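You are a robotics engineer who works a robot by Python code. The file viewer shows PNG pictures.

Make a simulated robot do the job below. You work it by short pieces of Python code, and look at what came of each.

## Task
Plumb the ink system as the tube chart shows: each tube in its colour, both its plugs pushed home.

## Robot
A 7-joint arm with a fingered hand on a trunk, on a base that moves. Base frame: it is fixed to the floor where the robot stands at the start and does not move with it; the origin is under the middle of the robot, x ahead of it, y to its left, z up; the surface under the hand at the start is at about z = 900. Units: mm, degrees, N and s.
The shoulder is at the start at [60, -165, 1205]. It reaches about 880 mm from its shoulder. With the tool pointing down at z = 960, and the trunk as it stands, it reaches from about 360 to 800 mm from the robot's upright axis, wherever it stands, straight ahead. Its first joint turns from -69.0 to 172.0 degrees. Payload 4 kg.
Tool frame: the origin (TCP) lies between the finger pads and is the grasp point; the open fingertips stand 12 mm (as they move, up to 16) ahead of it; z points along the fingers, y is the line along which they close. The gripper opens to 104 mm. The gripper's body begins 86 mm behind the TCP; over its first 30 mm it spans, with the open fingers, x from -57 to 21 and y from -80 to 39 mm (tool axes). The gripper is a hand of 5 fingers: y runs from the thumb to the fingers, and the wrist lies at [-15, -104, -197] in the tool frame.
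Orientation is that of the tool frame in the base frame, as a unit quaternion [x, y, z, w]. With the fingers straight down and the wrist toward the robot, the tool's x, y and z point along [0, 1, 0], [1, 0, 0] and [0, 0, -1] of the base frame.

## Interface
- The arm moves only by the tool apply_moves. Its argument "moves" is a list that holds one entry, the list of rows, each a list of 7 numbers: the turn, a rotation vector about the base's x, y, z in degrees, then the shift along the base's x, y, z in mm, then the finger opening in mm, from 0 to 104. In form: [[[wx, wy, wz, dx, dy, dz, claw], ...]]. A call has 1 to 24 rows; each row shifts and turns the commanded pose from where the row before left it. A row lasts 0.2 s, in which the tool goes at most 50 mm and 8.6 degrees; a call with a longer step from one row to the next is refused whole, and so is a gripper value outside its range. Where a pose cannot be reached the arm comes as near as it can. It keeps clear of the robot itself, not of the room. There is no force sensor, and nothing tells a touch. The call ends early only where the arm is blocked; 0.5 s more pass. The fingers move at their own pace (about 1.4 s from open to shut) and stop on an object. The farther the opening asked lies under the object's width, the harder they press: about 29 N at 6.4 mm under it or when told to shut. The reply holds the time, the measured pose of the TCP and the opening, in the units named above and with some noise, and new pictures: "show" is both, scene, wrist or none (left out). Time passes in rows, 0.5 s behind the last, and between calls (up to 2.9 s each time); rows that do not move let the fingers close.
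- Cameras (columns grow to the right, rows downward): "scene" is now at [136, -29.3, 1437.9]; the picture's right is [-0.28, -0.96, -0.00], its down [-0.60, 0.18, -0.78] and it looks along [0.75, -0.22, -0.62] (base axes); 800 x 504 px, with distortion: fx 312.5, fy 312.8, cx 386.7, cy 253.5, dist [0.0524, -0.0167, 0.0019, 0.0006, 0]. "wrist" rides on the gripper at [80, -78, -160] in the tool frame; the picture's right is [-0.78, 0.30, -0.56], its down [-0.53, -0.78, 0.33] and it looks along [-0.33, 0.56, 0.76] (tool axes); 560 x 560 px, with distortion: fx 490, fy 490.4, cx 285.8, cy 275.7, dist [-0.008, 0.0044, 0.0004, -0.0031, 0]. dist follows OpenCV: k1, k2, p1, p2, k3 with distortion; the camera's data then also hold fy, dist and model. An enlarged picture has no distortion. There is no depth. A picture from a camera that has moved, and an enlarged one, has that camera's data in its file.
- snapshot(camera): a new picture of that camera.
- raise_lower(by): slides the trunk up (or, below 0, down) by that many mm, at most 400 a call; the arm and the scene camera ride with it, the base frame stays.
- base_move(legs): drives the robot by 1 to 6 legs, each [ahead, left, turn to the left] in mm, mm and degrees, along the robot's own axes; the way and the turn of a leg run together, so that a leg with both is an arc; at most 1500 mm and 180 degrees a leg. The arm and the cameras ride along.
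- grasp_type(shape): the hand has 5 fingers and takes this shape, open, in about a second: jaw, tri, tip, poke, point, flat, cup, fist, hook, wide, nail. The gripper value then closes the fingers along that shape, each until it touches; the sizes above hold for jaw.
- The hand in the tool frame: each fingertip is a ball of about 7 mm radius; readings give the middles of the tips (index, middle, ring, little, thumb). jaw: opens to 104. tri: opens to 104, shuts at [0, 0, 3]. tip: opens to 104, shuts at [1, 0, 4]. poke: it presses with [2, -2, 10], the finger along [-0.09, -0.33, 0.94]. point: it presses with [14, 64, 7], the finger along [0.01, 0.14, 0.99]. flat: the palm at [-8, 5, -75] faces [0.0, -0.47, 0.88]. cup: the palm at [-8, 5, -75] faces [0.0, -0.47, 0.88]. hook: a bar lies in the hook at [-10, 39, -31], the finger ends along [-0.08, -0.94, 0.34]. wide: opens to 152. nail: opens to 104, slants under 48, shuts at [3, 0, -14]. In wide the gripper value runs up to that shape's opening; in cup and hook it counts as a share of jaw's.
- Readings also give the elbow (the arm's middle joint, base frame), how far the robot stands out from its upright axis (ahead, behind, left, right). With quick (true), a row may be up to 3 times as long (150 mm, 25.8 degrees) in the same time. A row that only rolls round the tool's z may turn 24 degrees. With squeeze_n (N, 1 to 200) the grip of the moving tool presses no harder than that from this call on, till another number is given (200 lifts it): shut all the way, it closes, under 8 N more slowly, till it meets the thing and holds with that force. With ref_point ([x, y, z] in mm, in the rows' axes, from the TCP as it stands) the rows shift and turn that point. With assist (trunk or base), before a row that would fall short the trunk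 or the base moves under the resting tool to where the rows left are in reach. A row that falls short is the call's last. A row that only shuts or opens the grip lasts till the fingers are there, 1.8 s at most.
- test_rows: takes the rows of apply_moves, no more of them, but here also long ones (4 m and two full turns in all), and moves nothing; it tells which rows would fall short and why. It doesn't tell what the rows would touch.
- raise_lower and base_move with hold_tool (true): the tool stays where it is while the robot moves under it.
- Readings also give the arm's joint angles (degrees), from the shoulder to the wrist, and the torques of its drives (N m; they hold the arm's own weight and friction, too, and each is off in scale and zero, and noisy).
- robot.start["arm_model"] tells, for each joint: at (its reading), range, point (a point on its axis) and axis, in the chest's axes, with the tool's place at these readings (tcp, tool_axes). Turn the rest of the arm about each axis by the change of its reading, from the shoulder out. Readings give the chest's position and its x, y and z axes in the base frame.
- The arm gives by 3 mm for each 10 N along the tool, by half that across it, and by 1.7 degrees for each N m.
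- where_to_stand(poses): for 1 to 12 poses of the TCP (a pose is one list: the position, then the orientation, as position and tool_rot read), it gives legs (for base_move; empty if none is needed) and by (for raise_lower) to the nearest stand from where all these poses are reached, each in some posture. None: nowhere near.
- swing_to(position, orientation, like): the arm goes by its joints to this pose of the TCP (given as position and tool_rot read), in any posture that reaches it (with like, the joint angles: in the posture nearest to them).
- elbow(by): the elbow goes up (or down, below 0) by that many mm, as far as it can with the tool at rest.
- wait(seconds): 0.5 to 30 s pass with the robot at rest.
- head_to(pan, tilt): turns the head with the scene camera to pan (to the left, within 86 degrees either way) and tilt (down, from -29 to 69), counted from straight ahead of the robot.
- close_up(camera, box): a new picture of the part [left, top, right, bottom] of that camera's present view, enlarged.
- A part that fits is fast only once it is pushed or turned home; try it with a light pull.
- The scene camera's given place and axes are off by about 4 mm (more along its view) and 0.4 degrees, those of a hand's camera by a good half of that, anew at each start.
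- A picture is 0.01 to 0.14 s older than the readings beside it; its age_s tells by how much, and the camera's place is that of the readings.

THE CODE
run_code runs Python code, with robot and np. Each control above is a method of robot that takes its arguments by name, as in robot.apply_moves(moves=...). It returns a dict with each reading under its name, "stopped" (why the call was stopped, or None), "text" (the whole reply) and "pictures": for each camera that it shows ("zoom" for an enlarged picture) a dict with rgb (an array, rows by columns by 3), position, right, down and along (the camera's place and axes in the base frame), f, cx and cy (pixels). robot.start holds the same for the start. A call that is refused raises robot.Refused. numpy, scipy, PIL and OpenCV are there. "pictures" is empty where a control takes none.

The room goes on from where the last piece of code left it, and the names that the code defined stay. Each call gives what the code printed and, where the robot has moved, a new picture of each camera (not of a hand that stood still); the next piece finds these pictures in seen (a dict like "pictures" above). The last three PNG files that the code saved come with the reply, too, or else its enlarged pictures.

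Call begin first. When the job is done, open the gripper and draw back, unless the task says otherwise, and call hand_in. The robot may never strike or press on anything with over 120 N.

Request:
begin()

```text
The code runs in /workdir/runs/start0.
time: 0.0
position: [445.1, -274.6, 1131.9]
tool_rot: [0.707, 0.707, 0.0, 0.0]
opening: 103.8
shape: jaw
fingertips: [[6.2, 58.4, 2.3], [-11.0, 58.1, 3.7], [-27.8, 58.7, -0.3], [-42.5, 57.1, -18.6], [0.7, -58.3, 2.3]]
joint angles: [54.2, 71.9, -21.9, 127.5, -106.3, 97.5, -137.5]
joint torques: [7.69, 7.2, 8.24, -0.51, -0.4, -0.49, 0.01]
elbow: [162.6, -485.7, 1152.0]
trunk travel left (down, up): [-700.0, 210.0]
robot x, y, heading: [2.8, 2.9, 0.1]
stands out: [521.0, 240.0, 240.0, 568.0]
chest position: [1.0, -4.2, 1204.5]
chest axes: [[1.0, 0.0, -0.0016], [0.0, 1.0, 0.0035], [0.0016, -0.0035, 1.0]]
head pan, tilt: [-16.2, 38.3]
at 0 s; pictures: scene, wrist
```

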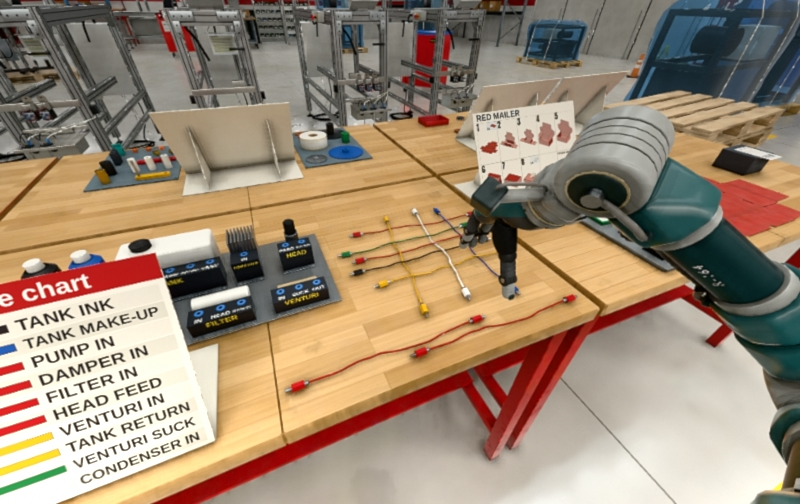

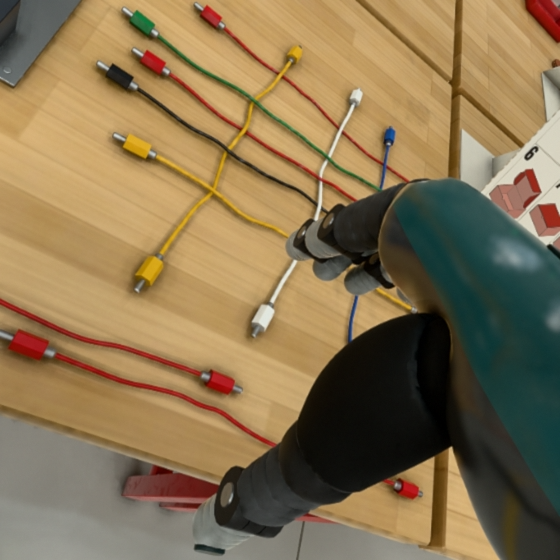

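```python
print(robot.start.keys())
print(robot.start['arm_model'])
r=robot.head_to(pan=20,tilt=38)
print(r['text'])
```

```text
dict_keys(['stopped', 'text', 'time', 'position', 'tool_rot', 'opening', 'shape', 'fingertips', 'joint angles', 'joint torques', 'elbow', 'trunk travel left (down, up)', 'robot x, y, heading', 'stands out', 'chest position', 'chest axes', 'head pan, tilt', 'pictures', 'arm_model'])
{'at': [54.23, 71.86, -21.92, 127.53, -106.25, 97.53, -137.51], 'range': [[-66.0, 170.0], [-23.0, 147.0], [-147.0, 147.0], [2.0, 144.0], [-164.0, 164.0], [-115.0, 115.0], [-172.0, 172.0]], 'point': [[58.0, -90.8, 0.3], [58.0, -160.8, 0.6], [83.8, -257.8, -17.6], [160.6, -481.7, -49.1], [226.3, -426.5, 10.2], [335.9, -280.0, 128.1], [369.1, -280.3, 84.2]], 'axis': [[0.0, -1.0, 0.0035], [-0.5833, -0.0028, -0.8123], [0.2529, -0.9509, -0.1782], [-0.4983, -0.2859, 0.8185], [0.5037, 0.6729, 0.5417], [-0.538, 0.735, -0.4128], [0.6041, -0.0053, -0.7969]], 'slides': [False, False, False, False, False, False, False], 'tcp': [440.9, -266.3, -69.0], 'tool_axes': [[0.0003, 1.0, -0.0064], [1.0, -0.0003, 0.0029], [0.0029, -0.0064, -1.0]]}
time: 1.4
position: [445.4, -274.8, 1132.1]
tool_rot: [0.707, 0.707, 0.0, -0.001]
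opening: 103.8
shape: jaw
fingertips: [[6.2, 58.4, 2.3], [-11.0, 58.1, 3.7], [-27.8, 58.7, -0.3], [-42.5, 57.1, -18.6], [0.7, -58.3, 2.3]]
joint angles: [54.3, 71.8, -21.9, 127.4, -106.2, 97.6, -137.6]
joint torques: [7.51, 7.4, 7.99, -0.51, -0.39, -0.53, -0.01]
elbow: [164.3, -483.6, 1153.4]
trunk travel left (down, up): [-700.0, 210.0]
robot x, y, heading: [2.8, 2.9, 0.1]
stands out: [521.0, 240.0, 240.0, 568.0]
chest position: [1.0, -4.2, 1204.5]
chest axes: [[1.0, 0.0, -0.0016], [0.0, 1.0, 0.0035], [0.0016, -0.0035, 1.0]]
head pan, tilt: [19.9, 37.9]
at 1 s; pictures: scene, wrist
```

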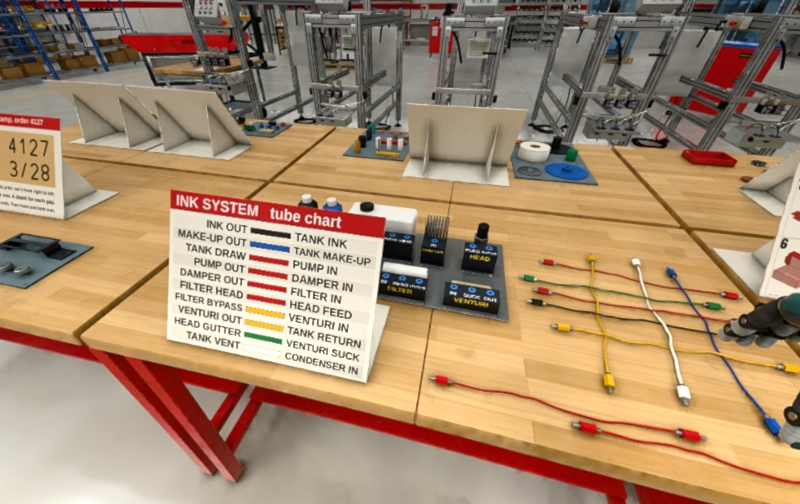

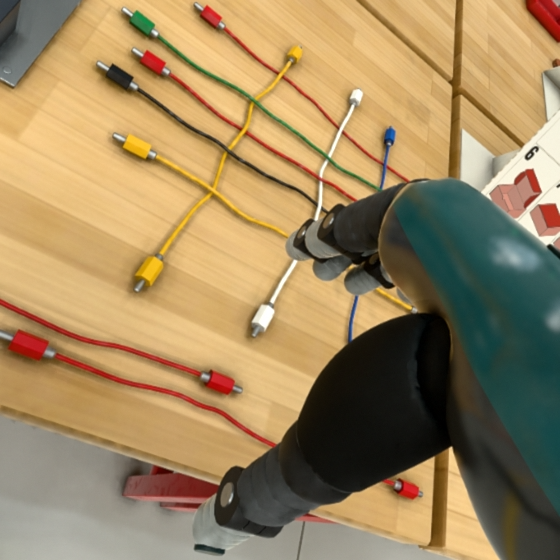

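```python
from PIL import Image
def sv(p,n): Image.fromarray(p['rgb']).save(n)
r=robot.close_up(camera='scene',box=[155,180,405,390]); sv(r['pictures']['zoom'],'a.png'); print({k:v for k,v in r['pictures']['zoom'].items() if k!='rgb'}, r['pictures']['zoom']['rgb'].shape)
r=robot.close_up(camera='scene',box=[340,190,530,330]); sv(r['pictures']['zoom'],'b.png')
r=robot.close_up(camera='scene',box=[420,230,800,500]); sv(r['pictures']['zoom'],'c.png')
print({k:v for k,v in seen['scene'].items() if k!='rgb'})
```

```text
{'position': array([ 134.5,   24.7, 1438.6]), 'right': array([ 0.3404, -0.9403, -0.0038]), 'down': array([-0.5789, -0.2064, -0.7889]), 'along': array([ 0.741 ,  0.2707, -0.6146]), 'f': 759.1, 'cx': 653.0, 'cy': 178.0, 'age_s': 0.046} (506, 800, 3)
{'position': array([ 134.5,   24.7, 1438.6]), 'right': array([ 0.3404, -0.9403, -0.0038]), 'down': array([-0.5789, -0.2064, -0.7889]), 'along': array([ 0.741 ,  0.2707, -0.6146]), 'f': 312.5, 'cx': 386.7, 'cy': 253.5, 'fy': 312.8, 'dist': array([ 0.0524, -0.0167,  0.0019,  0.0006,  0.    ]), 'model': 'radial', 'age_s': 0.046}
at 1 s; pictures: a.png, b.png, c.png
```

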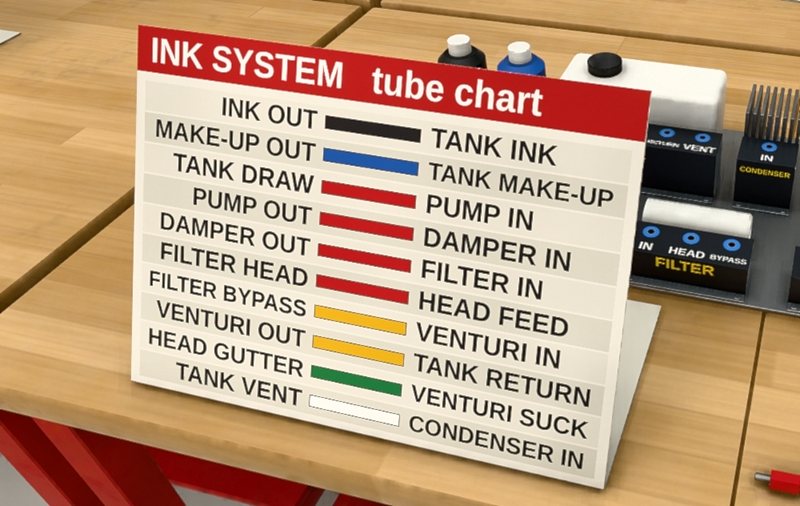

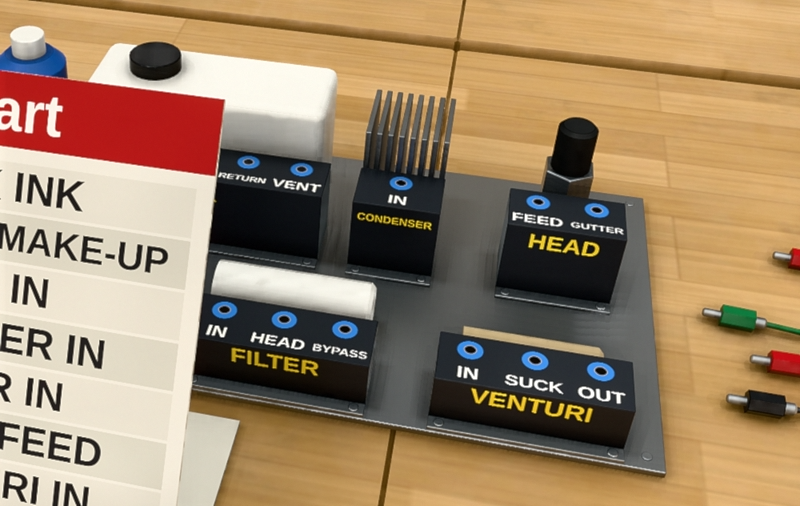

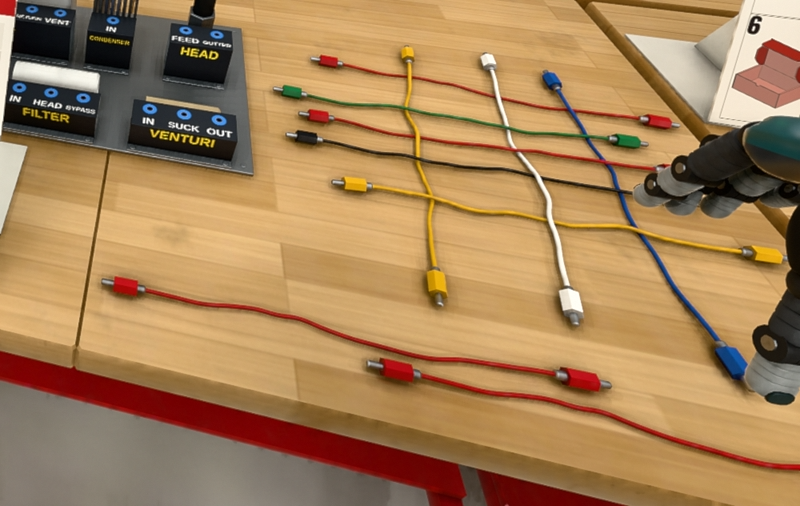

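```python
import cv2, json
from scipy.spatial.transform import Rotation as Rot
np.set_printoptions(precision=1,suppress=True)
def camK(p):
    return np.array([[p['f'],0,p['cx']],[0,p.get('fy',p['f']),p['cy']],[0,0,1.]]), np.array(p.get('dist',np.zeros(5)),float)
def camR(p): return np.array([p['right'],p['down'],p['along']],float)  # rows
def ray(p,u,v):
    K,d=camK(p)
    x=cv2.undistortPointsIter(np.array([[[u,v]]],float),K,d,None,None,(3,50,1e-9))[0,0]
    w=camR(p).T@np.array([x[0],x[1],1.]); return np.array(p['position'],float), w/np.linalg.norm(w)
def hit(p,u,v,z=900):
    o,w=ray(p,u,v); return o+w*(z-o[2])/w[2]
def proj(p,X):
    K,d=camK(p); X=np.atleast_2d(np.array(X,float))
    c=(X-p['position'])@camR(p).T
    uv,_=cv2.projectPoints(c,np.zeros(3),np.zeros(3),K,d); return uv[:,0].squeeze()
def tri(obs):
    A=np.zeros((3,3));b=np.zeros(3)
    for p,u,v in obs:
        o,w=ray(p,u,v); M=np.eye(3)-np.outer(w,w); A+=M;b+=M@o
    X=np.linalg.solve(A,b)
    res=[np.linalg.norm(np.cross(X-ray(p,u,v)[0],ray(p,u,v)[1])) for p,u,v in obs]
    return X,np.array(res)
S=seen['scene']
for n,uv in dict(chartBL=(166,337),chartBR=(366,382),chartfoot=(390,306),plateFR=(508,321),plateBR=(502,246),edge1=(415,424),edge2=(83,335),red1=(440,381),red1b=(690,435),red2=(587,428),yel=(608,381),white=(683,393),blue=(772,425),redfar=(547,262),yelfar=(592,258),yel2=(561,327)).items():
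    print(n,hit(S,*uv))
```

```text
chartBL [369.  595.7 900. ]
chartBR [412.9 167.9 900. ]
chartfoot [601.6 187.9 900. ]
plateFR [648.4 -67.5 900. ]
plateBR [928.1 -37.3 900. ]
edge1 [373.8  64.4 900. ]
edge2 [318.5 759.6 900. ]
red1 [460.8  41.5 900. ]
red1b [ 510.3 -342.2  900. ]
red2 [ 465.  -194.9  900. ]
yel [ 567.3 -240.8  900. ]
white [ 587.8 -356.   900. ]
blue [ 573.6 -469.7  900. ]
redfar [ 893.5 -153.4  900. ]
yelfar [ 952.  -265.1  900. ]
yel2 [ 670.4 -172.2  900. ]
at 1 s; pictures: none, as the robot has not moved
```

```python
S0=seen['scene']
r=robot.raise_lower(by=200); print(r['text'])
r=robot.head_to(pan=15,tilt=45)
S1=r['pictures']['scene']
```

```text
time: 4.3
position: [444.9, -275.0, 1332.2]
tool_rot: [0.707, 0.707, 0.0, -0.001]
opening: 103.8
shape: jaw
fingertips: [[6.2, 58.4, 2.3], [-11.0, 58.1, 3.7], [-27.8, 58.7, -0.3], [-42.5, 57.1, -18.6], [0.7, -58.3, 2.3]]
joint angles: [55.0, 71.8, -22.4, 127.4, -106.0, 97.8, -137.4]
joint torques: [8.24, 6.39, 8.15, -0.58, -0.3, -0.45, 0.0]
elbow: [163.8, -484.7, 1352.9]
trunk travel left (down, up): [-900.0, 10.0]
robot x, y, heading: [2.8, 2.9, 0.1]
stands out: [521.0, 240.0, 240.0, 568.0]
chest position: [1.7, -4.4, 1404.1]
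chest axes: [[1.0, 0.0, -0.0017], [0.0, 1.0, 0.0036], [0.0017, -0.0036, 1.0]]
head pan, tilt: [19.9, 37.9]
at 5 s; pictures: scene, wrist
```

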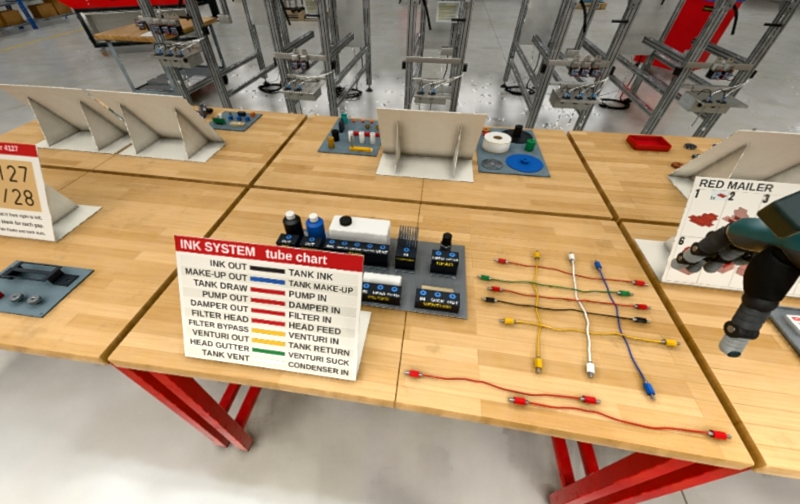

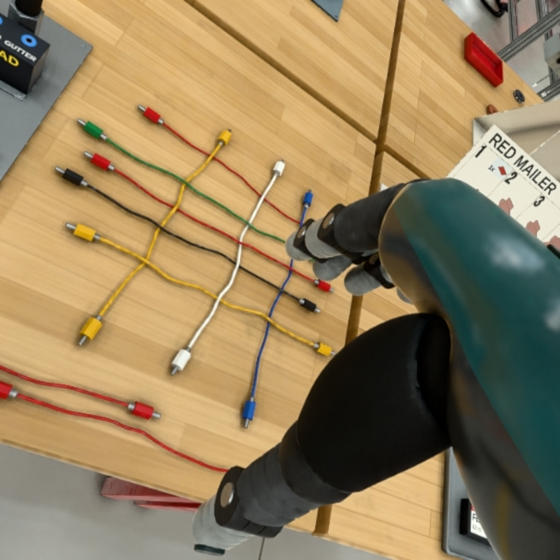

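```python
S1=seen['scene']
def zoom(cam,box,n=None):
    r=robot.close_up(camera=cam,box=[float(b) for b in box]); p=r['pictures']['zoom']
    if n: sv(p,n)
    return p
Z1=zoom('scene',[265,195,475,330],'a.png')
Z2=zoom('scene',[470,235,690,410],'b.png')
Z3=zoom('scene',[395,330,745,460],'c.png')
print(tri([(S0,171,190),(S1,175,236)]),tri([(S0,385,217),(S1,364,254)]),tri([(S0,366,382),(S1,356,380)]),tri([(S0,166,337),(S1,184,357)]))
print(tri([(S0,508,321),(S1,466,318)]),tri([(S0,440,381),(S1,414,374)]))
```

```text
(array([ 511.6,  596.3, 1164.9]), array([0.4, 0.4])) (array([ 571. ,  186.2, 1156. ]), array([0.8, 0.8])) (array([413. , 167.9, 899.9]), array([0., 0.])) (array([357.8, 573.7, 921.6]), array([2., 2.]))
(array([647.3, -65.9, 901.6]), array([1.4, 1.4])) (array([463.6,  41.2, 895.3]), array([0.5, 0.5]))
at 5 s; pictures: a.png, b.png, c.png
```

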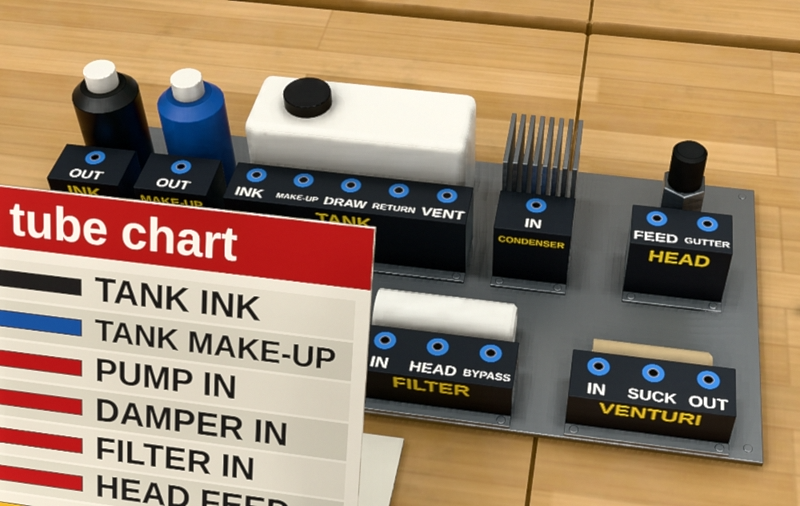

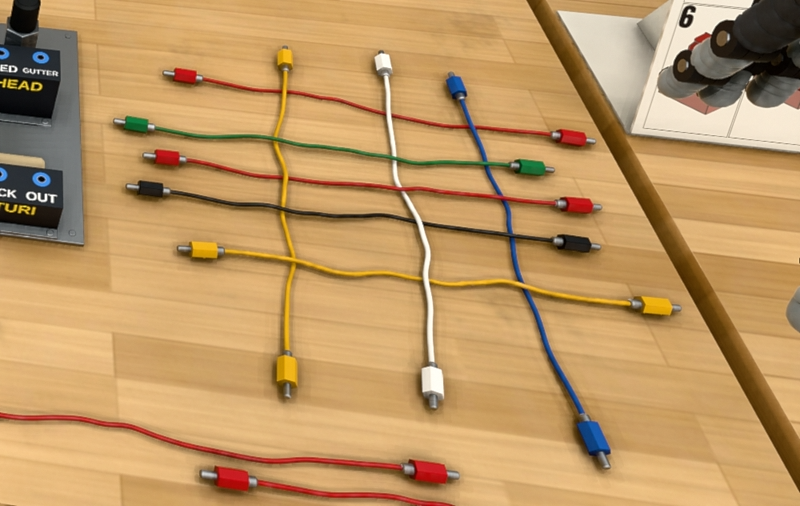

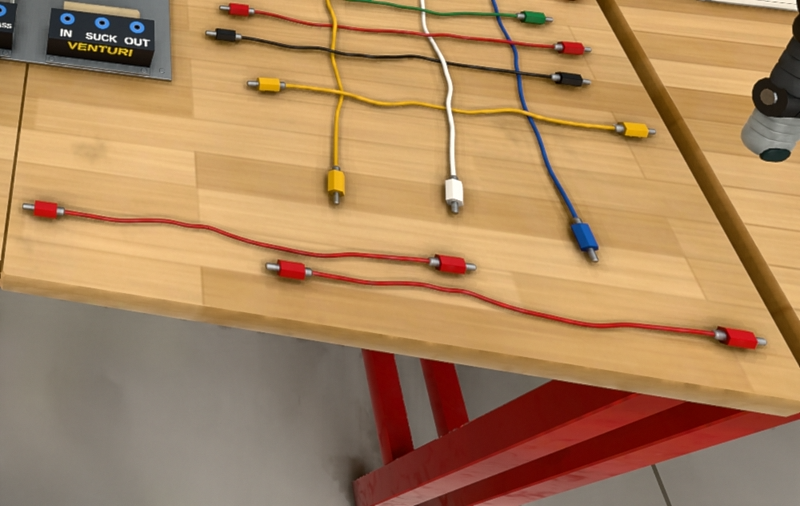

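```python
r=robot.head_to(pan=-42,tilt=38)
for sh in ['tip','tri','nail']:
    r=robot.grasp_type(shape=sh); print(sh,r['opening'],r['fingertips'])
    for op in [40,16]:
        r=robot.apply_moves(moves=[[[0,0,0,0,0,0,op]]],show='both'); print(sh,r['opening'],r['fingertips'])
    w=r['pictures']['wrist']['rgb']; S=r['pictures']['scene']
    u,v=proj(S,np.array(r['position'])+[0,0,40])
    z=zoom('scene',[u-110,v-90,u+110,v+90])['rgb']
    im=np.zeros((560,560+z.shape[1],3),np.uint8); im[:,:560]=w; im[:z.shape[0],560:]=z
    Image.fromarray(im).save(sh+'.png')
```

```text
tip 103.5 [[1.5, 58.1, 2.9], [-8.3, -4.1, -45.6], [-25.0, -6.7, -51.9], [-37.7, -9.8, -57.0], [0.7, -58.3, 2.3]]
tip 38.3 [[-0.3, 27.3, 4.1], [-8.3, -3.8, -47.4], [-25.0, -6.7, -54.5], [-36.7, -7.1, -61.9], [0.1, -28.1, 3.2]]
tip 13.6 [[1.2, 11.8, 2.8], [-8.3, -3.8, -47.4], [-24.7, -7.1, -55.4], [-35.8, -8.3, -62.4], [-0.1, -12.2, 2.1]]
tri 92.7 [[7.5, 58.8, 2.6], [-9.2, 52.7, 4.4], [-24.7, -7.1, -55.4], [-37.1, -8.2, -62.5], [0.0, -58.4, 1.7]]
tri 39.3 [[9.3, 25.1, 3.3], [-8.7, 25.2, 3.4], [-24.8, -7.2, -55.6], [-36.6, -7.8, -61.3], [0.5, -26.3, 3.3]]
tri 14.8 [[8.2, 14.5, 4.1], [-9.9, 14.8, 4.1], [-24.8, -7.9, -56.2], [-36.6, -7.8, -61.3], [0.9, -13.1, 2.3]]
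nail 98.2 [[0.4, 56.5, 2.5], [-8.9, -3.7, -43.2], [-25.0, -7.6, -55.0], [-35.7, -8.0, -61.7], [0.1, -58.8, 1.5]]
nail 36.8 [[2.4, 25.0, -14.3], [-9.6, -4.1, -47.6], [-25.4, -6.7, -55.7], [-36.5, -7.8, -62.3], [1.6, -24.9, -15.7]]
nail 15.2 [[2.5, 15.2, -13.3], [-9.0, -4.1, -46.8], [-24.6, -7.2, -55.4], [-36.5, -7.8, -62.3], [2.9, -16.1, -14.6]]
at 21 s; pictures: scene, wrist, tip.png, tri.png, nail.png
```

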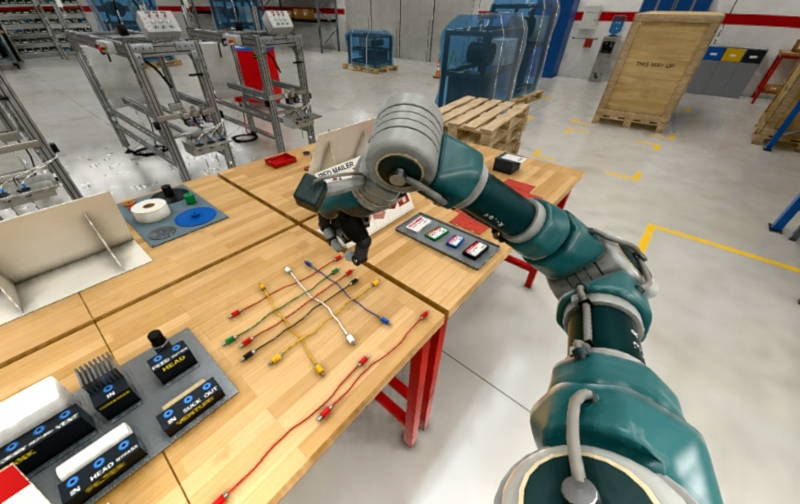

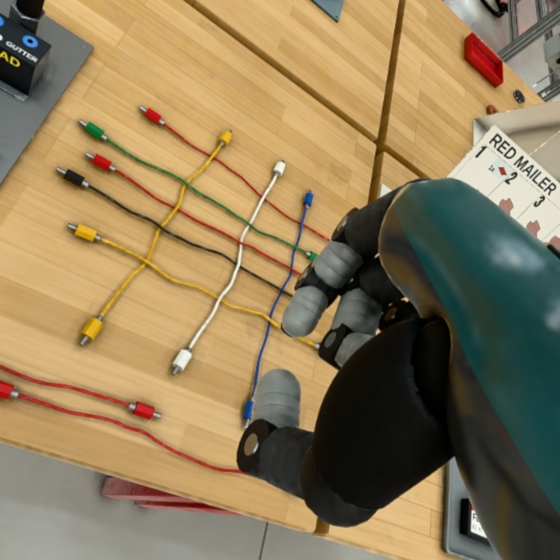

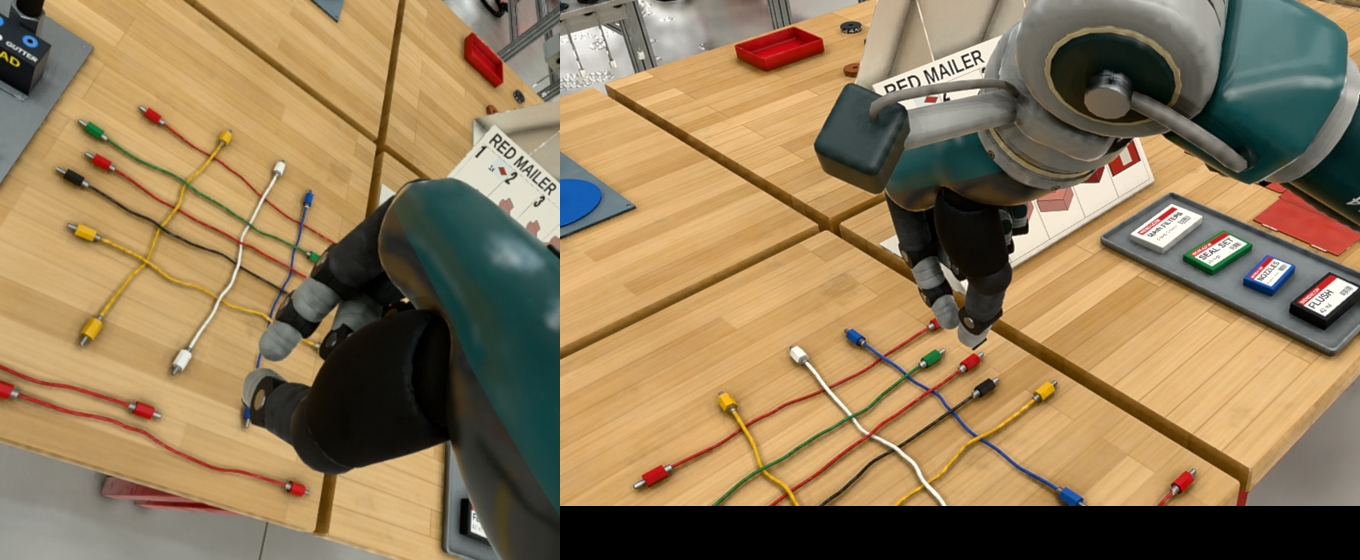

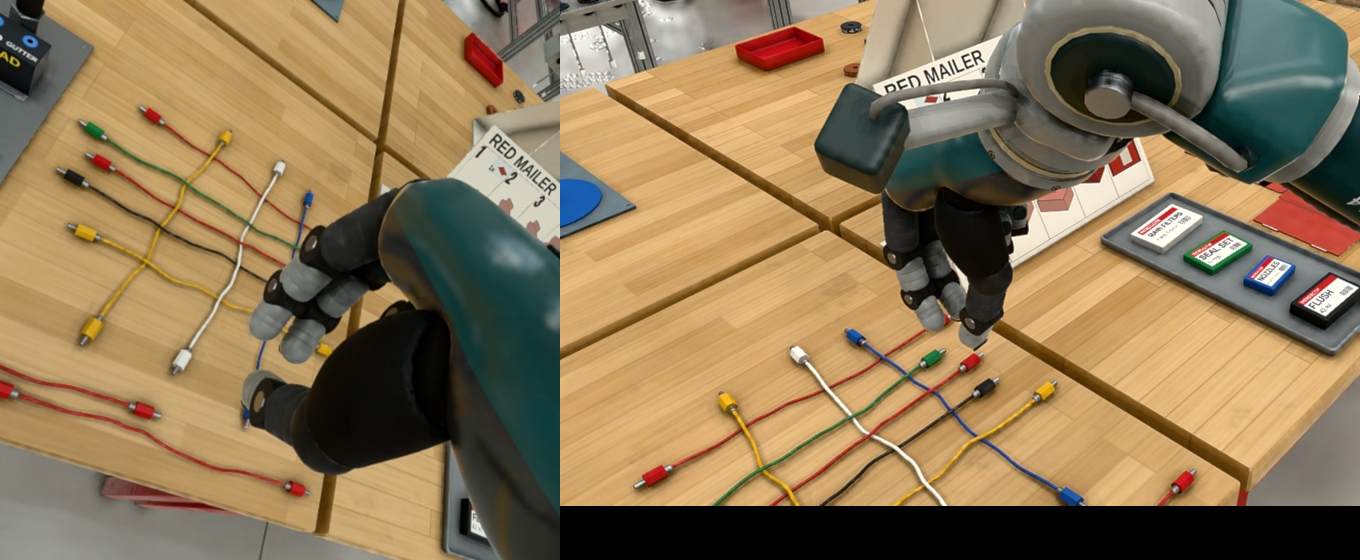

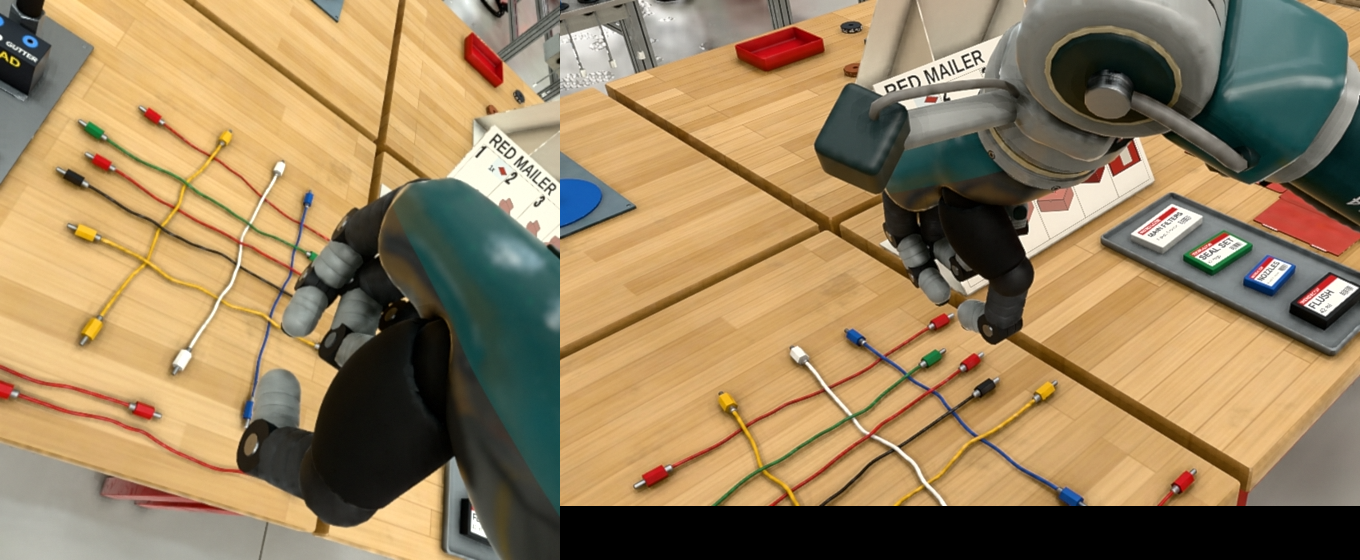

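```python
import time
r=robot.grasp_type(shape='tip')
r=robot.apply_moves(moves=[[[0,0,0,0,0,0,20]]]); 
r=robot.head_to(pan=0,tilt=69); sv(r['pictures']['scene'],'a.png')
AM=robot.start['arm_model']
PT=np.array(AM['point']);AX=np.array(AM['axis']);AX/=np.linalg.norm(AX,axis=1)[:,None];Q0=np.array(AM['at']);RNG=np.array(AM['range'])
T0=np.array(AM['tcp']);R0=Rot.from_matrix(np.array(AM['tool_axes']).T).as_matrix()
def rod(a,t):
    K=np.array([[0,-a[2],a[1]],[a[2],0,-a[0]],[-a[1],a[0],0]]);return np.eye(3)+np.sin(t)*K+(1-np.cos(t))*K@K
def fk(q):
    R=np.eye(3);t=np.zeros(3);pts=[];axs=[]
    for i in range(7):
        pts.append(R@PT[i]+t);axs.append(R@AX[i])
        Ri=rod(AX[i],np.radians(q[i]-Q0[i]));ti=PT[i]-Ri@PT[i]
        t=R@ti+t;R=R@Ri
    return R@T0+t,R@R0,np.array(pts),np.array(axs)
p,R,pts,axs=fk(r['joint angles']);C=np.array(r['chest axes']).T
print(C@p+r['chest position'],r['position'],Rot.from_matrix(C@R).as_quat()*1000)
print(fk(np.zeros(7)))
print((PT[5]-T0)@R0, AX[6]@R0*100)
```

```text
[ 441.2 -268.6 1336.9] [443.6, -273.7, 1332.8] [707.6 706.7  -0.2   1.2]
(array([  24.1, -149. , -879.9]), array([[-0. ,  0.8, -0.6],
       [ 1. , -0. , -0. ],
       [-0. , -0.6, -0.8]]), array([[  58. ,  -90.8,    0.3],
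       [  58. , -160.8,    0.6],
       [  58.2, -161.1, -101.4],
       [  78.6, -161.9, -339.3],
       [  58.7, -162.3, -441.7],
       [  59. , -163.1, -659.4],
       [  59.1, -163.4, -714.4]]), array([[ 0., -1.,  0.],
       [-1.,  0., -0.],
       [ 0., -0., -1.],
       [ 0., -1.,  0.],
       [ 0., -0., -1.],
       [ 0., -1.,  0.],
       [ 0., -0., -1.]]))
[ -15.  -104.4 -197.3] [-0.  60.2 79.9]
at 25 s; pictures: scene, wrist, a.png
```

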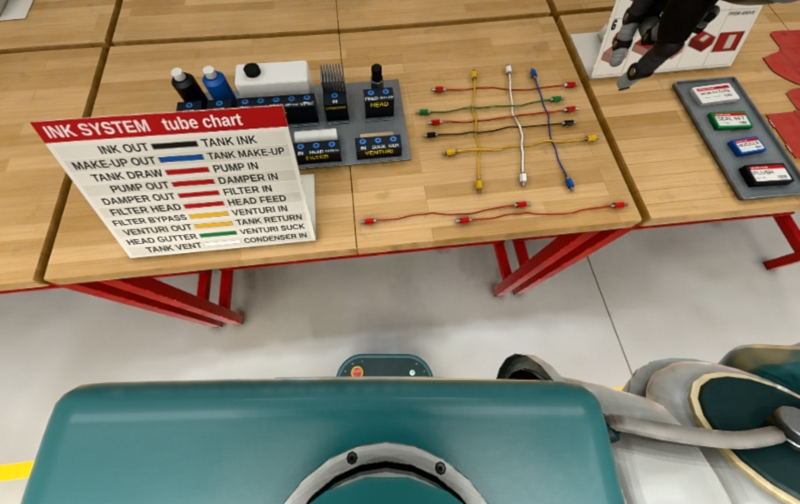

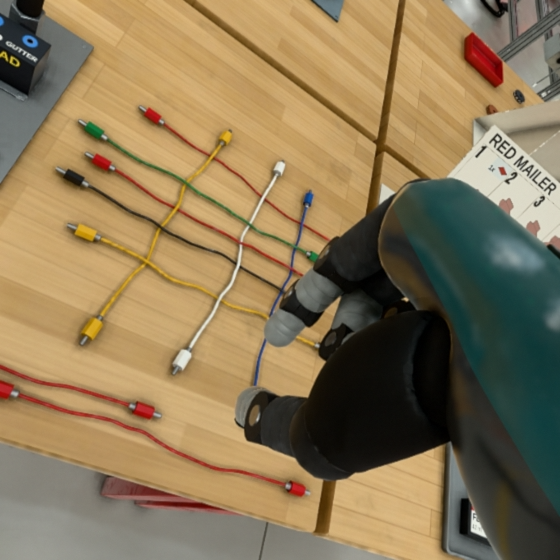

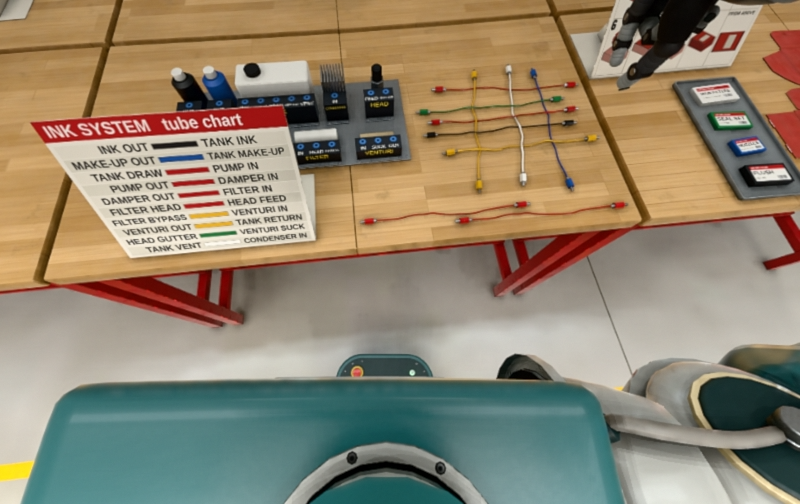

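```python
S2=seen['scene']
r=robot.head_to(pan=10,tilt=50)
Z4=zoom('scene',[260,175,460,301])
r=robot.base_move(legs=[[90,0,5]]); print(r['text'])
S3=r['pictures']['scene']
Z5=zoom('scene',[210,190,460,348],'a.png')
```

```text
time: 28.2
position: [555.5, -231.7, 1334.7]
tool_rot: [0.677, 0.736, 0.0, -0.001]
opening: 16.3
shape: tip
fingertips: [[1.1, 15.6, 4.2], [-9.0, -4.1, -46.8], [-24.6, -7.2, -55.4], [-36.5, -7.8, -62.3], [-0.2, -18.2, 3.2]]
joint angles: [55.4, 71.6, -22.4, 127.7, -105.8, 98.2, -137.1]
joint torques: [7.33, 7.2, 8.23, -0.59, -0.27, -0.57, 0.09]
elbow: [293.1, -465.9, 1353.8]
trunk travel left (down, up): [-898.0, 12.0]
robot x, y, heading: [87.0, 0.5, 4.7]
stands out: [486.0, 240.0, 240.0, 568.0]
chest position: [93.5, -1.6, 1401.9]
chest axes: [[0.9965, 0.0833, -0.002], [-0.0833, 0.9965, 0.0035], [0.0023, -0.0033, 1.0]]
head pan, tilt: [9.9, 50.0]
at 28 s; pictures: scene, wrist, a.png
```

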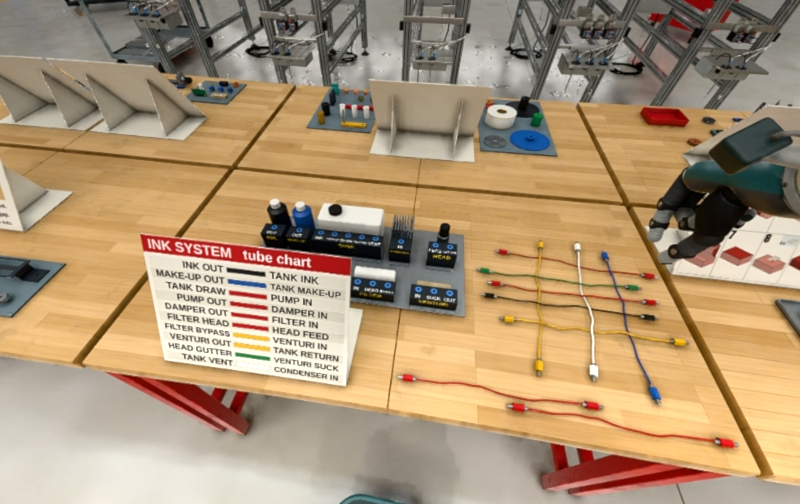

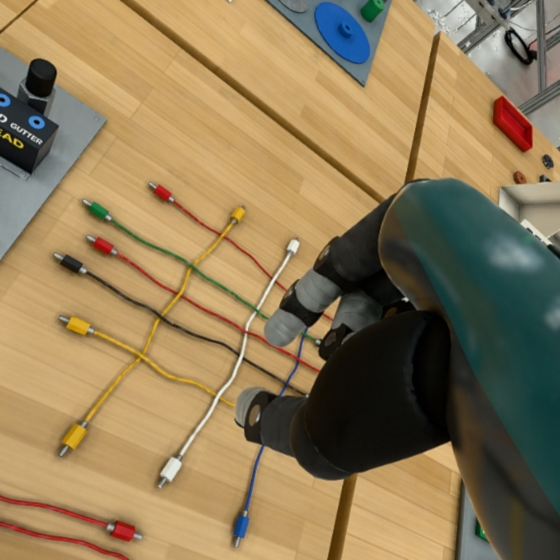

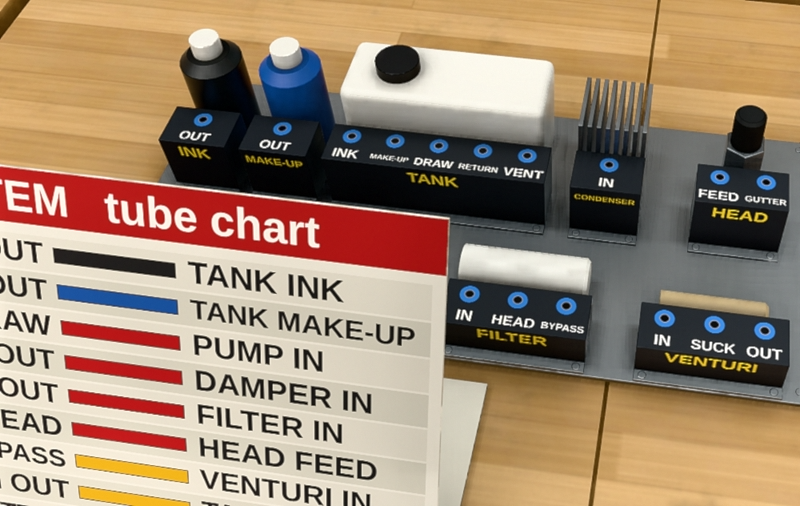

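```python
last={}
def upd(r):
    global last
    last=r; return r
def P(): return np.array(last['position'],float)
def RR(): return Rot.from_quat(last['tool_rot']).as_matrix()
def rep(r=None):
    r=r or last
    print('t',r['time'],'pos',r['position'],'q',r['tool_rot'],'op',r['opening'],'J',r['joint angles'],'el',r['elbow'],'stopped',r['stopped'])
def rows_to(p0,R0_,p1,R1,op,step=40,ang=7.5):
    rv=Rot.from_matrix(R1@R0_.T).as_rotvec(degrees=True); d=np.array(p1,float)-p0
    n=int(max(1,np.ceil(np.linalg.norm(d)/step),np.ceil(np.linalg.norm(rv)/ang)))
    return [[*map(float,rv/n),*map(float,d/n),float(op)] for _ in range(n)]
S3=seen['scene']
for n,a,b in [('plateFR',(466,318),(466,317)),('red1',(414,374),(407,378)),('yel',(539,366),(539,368))]:
    print(n,hit(S1,*a,905),hit(S3,*b,905))
r=upd(robot.base_move(legs=[[0,380,0]])); rep(); print(r['robot x, y, heading'],r['chest position'])
S4=r['pictures']['scene']
```

```text
plateFR [645.3 -64.1 905. ] [644.2 -70.8 905. ]
red1 [459.2  40.4 905. ] [459.6  41.6 905. ]
yel [ 557.  -239.9  905. ] [ 558.5 -239.3  905. ]
t 31.1 pos [524.0, 145.3, 1333.7] q [0.677, 0.736, 0.0, 0.0] op 16.3 J [55.4, 71.5, -22.4, 127.6, -105.9, 98.3, -137.1] el [264.5, -90.9, 1353.8] stopped None
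[59.1, 382.6, 4.7] [61.1, 375.9, 1403.7]
at 31 s; pictures: scene, wrist
```

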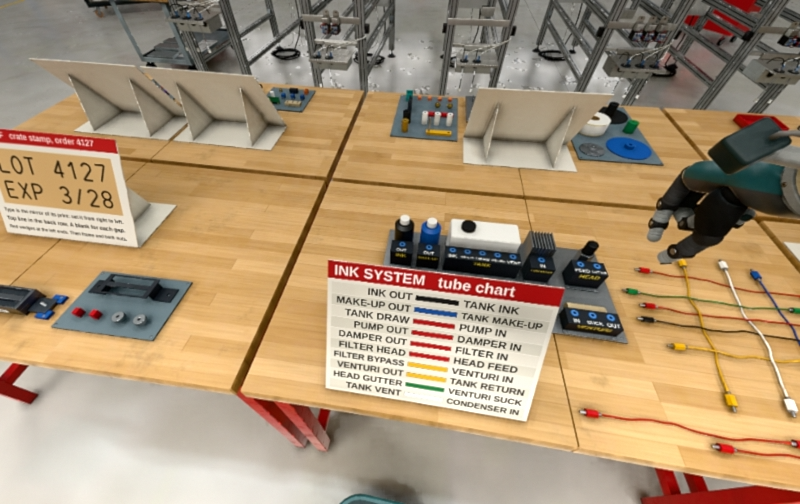

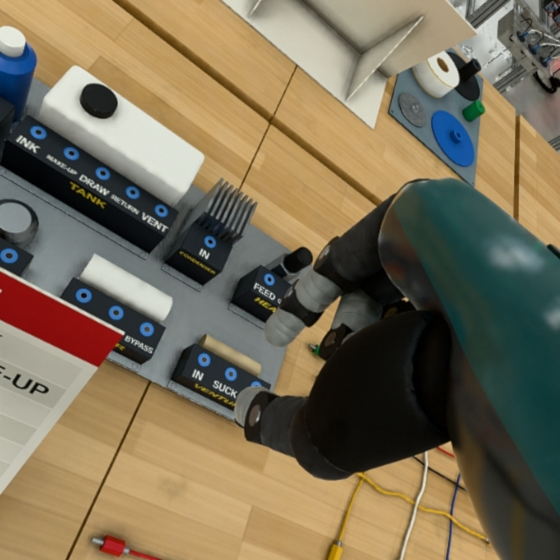

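```python
W4=seen['wrist']
cmd={'p':P(),'R':RR(),'op':20.}
def resync(): cmd['p']=P(); cmd['R']=RR()
def run_rows(rows,show='none',**kw):
    for i in range(0,len(rows),24):
        ch=rows[i:i+24]
        r=upd(robot.apply_moves(moves=[ch],show=show if i+24>=len(rows) else 'none',**kw))
        for w in ch:
            cmd['p']=cmd['p']+np.array(w[3:6]); cmd['R']=Rot.from_rotvec(w[:3],degrees=True).as_matrix()@cmd['R']; cmd['op']=w[6]
        ep=np.linalg.norm(P()-cmd['p']); ea=np.degrees(Rot.from_matrix(RR()@cmd['R'].T).magnitude())
        if r['stopped'] or ep>12 or ea>6:
            print('!! stopped/short',r['stopped'],ep,ea); print(r['text'][:900]); resync(); raise RuntimeError('short')
    return r
def goto(p=None,R=None,op=None,step=40,ang=7.5,show='none',**kw):
    p=cmd['p'] if p is None else np.array(p,float); R=cmd['R'] if R is None else R; op=cmd['op'] if op is None else op
    return run_rows(rows_to(cmd['p'],cmd['R'],p,R,op,step,ang),show=show,**kw)
def rz(a): return Rot.from_euler('z',a,degrees=True).as_matrix()
def ry(a): return Rot.from_euler('y',a,degrees=True).as_matrix()
def rx(a): return Rot.from_euler('x',a,degrees=True).as_matrix()
Rd=np.array([[0,1,0],[1,0,0],[0,0,-1.]])
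Rl=rz(25)@ry(20)@Rd
print(robot.test_rows(moves=[rows_to(cmd['p'],cmd['R'],[600,330,1270],Rl,20)])['text'])
r=goto([600,330,1270],Rl,show='wrist'); rep(); W5=r['pictures']['wrist']
```

```text
every row is in reach
fingertips at the last pose, as now bent (base frame): [[612.0, 337.0, 1261.0], [615.0, 327.0, 1316.0], [621.0, 312.0, 1324.0], [627.0, 303.0, 1331.0], [583.0, 322.0, 1273.0]]
t 33.4 pos [602.4, 330.2, 1271.1] q [0.529, 0.83, -0.147, -0.094] op 16.3 J [80.0, 36.9, -60.8, 98.7, -105.7, 100.3, -144.8] el [426.5, 55.6, 1366.1] stopped None
at 33 s; pictures: scene, wrist
```

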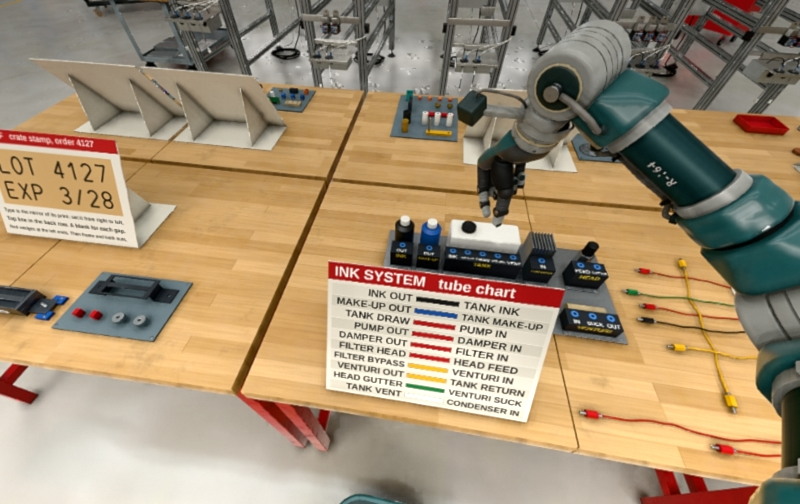

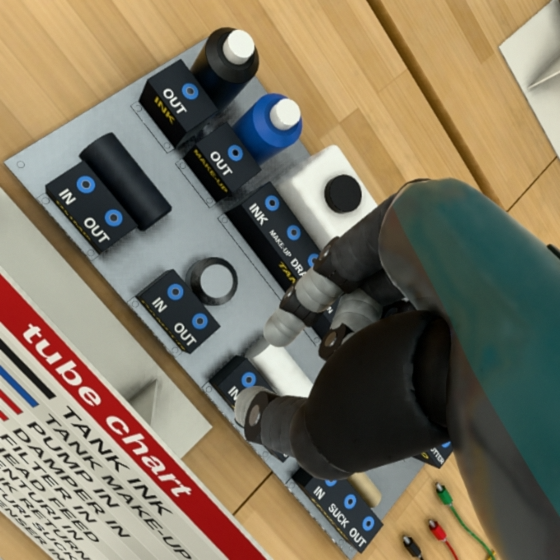

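```python
Z6=zoom('wrist',[20,120,260,360],'a.png')
r=goto([600,180,1270],Rl,show='wrist'); W6=r['pictures']['wrist']; sv(W6,'b.png')
Z7=zoom('wrist',[0,20,280,300],'c.png')
r=goto([620,30,1270],Rl,show='wrist'); W7=r['pictures']['wrist']; rep()
```

```text
!! stopped/short None 76.13704748675242 0.461781635993255
time: 37.1
position: [609.0, 105.3, 1267.6]
tool_rot: [0.53, 0.829, -0.15, -0.094]
opening: 16.3
shape: tip
fingertips: [[1.1, 15.6, 4.2], [-9.0, -4.1, -46.8], [-24.6, -7.2, -55.4], [-36.5, -7.8, -62.3], [-0.2, -18.2, 3.2]]
joint angles: [89.8, 66.1, -76.8, 94.6, -91.8, 86.5, -171.9]
joint torques: [11.55, 0.92, 10.58, 0.34, 0.01, -0.22, 0.02]
elbow: [310.5, -68.5, 1418.3]
out of reach, approached as far as the arm can: row 3 (row 3: joint 7 at its end (1 is at the shoulder); short by 38.0 mm and 0.0 degrees)
joints allow a turn about the tool's z of: [140.0, 0.0]
trunk travel left (down, up): [-898.0, 12.0]
robot x, y, heading: [59.0, 382.8, 4.6]
stands out: [599.0, 240.0, 240.0, 542.0]
chest position: [62.7, 374.6, 1415.7]
chest axes: [[0.9966, 0.0828, -0.0023], [-0.0828, 0.9966, 0.0036], [0.0026, -0.0034, 1.0]]
head pan, tilt: [9.9, 50.0]
Traceback (most recent call last):
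  File "code11", line 5, in <module>
    r=goto([620,30,1270],Rl,show='wrist'); W7=r['pictures']['wrist']; rep()
  File "code10", line 17, in goto
    return run_rows(rows_to(cmd['p'],cmd['R'],p,R,op,step,ang),show=show,**kw)
  File "code10", line 13, in run_rows
    print('!! stopped/short',r['stopped'],ep,ea); print(r['text'][:900]); resync(); raise RuntimeError('short')
                                                                                    ^^^^^^^^^^^^^^^^^^^^^^^^^^^
RuntimeError: short
at 37 s; pictures: scene, wrist, a.png, b.png, c.png
```

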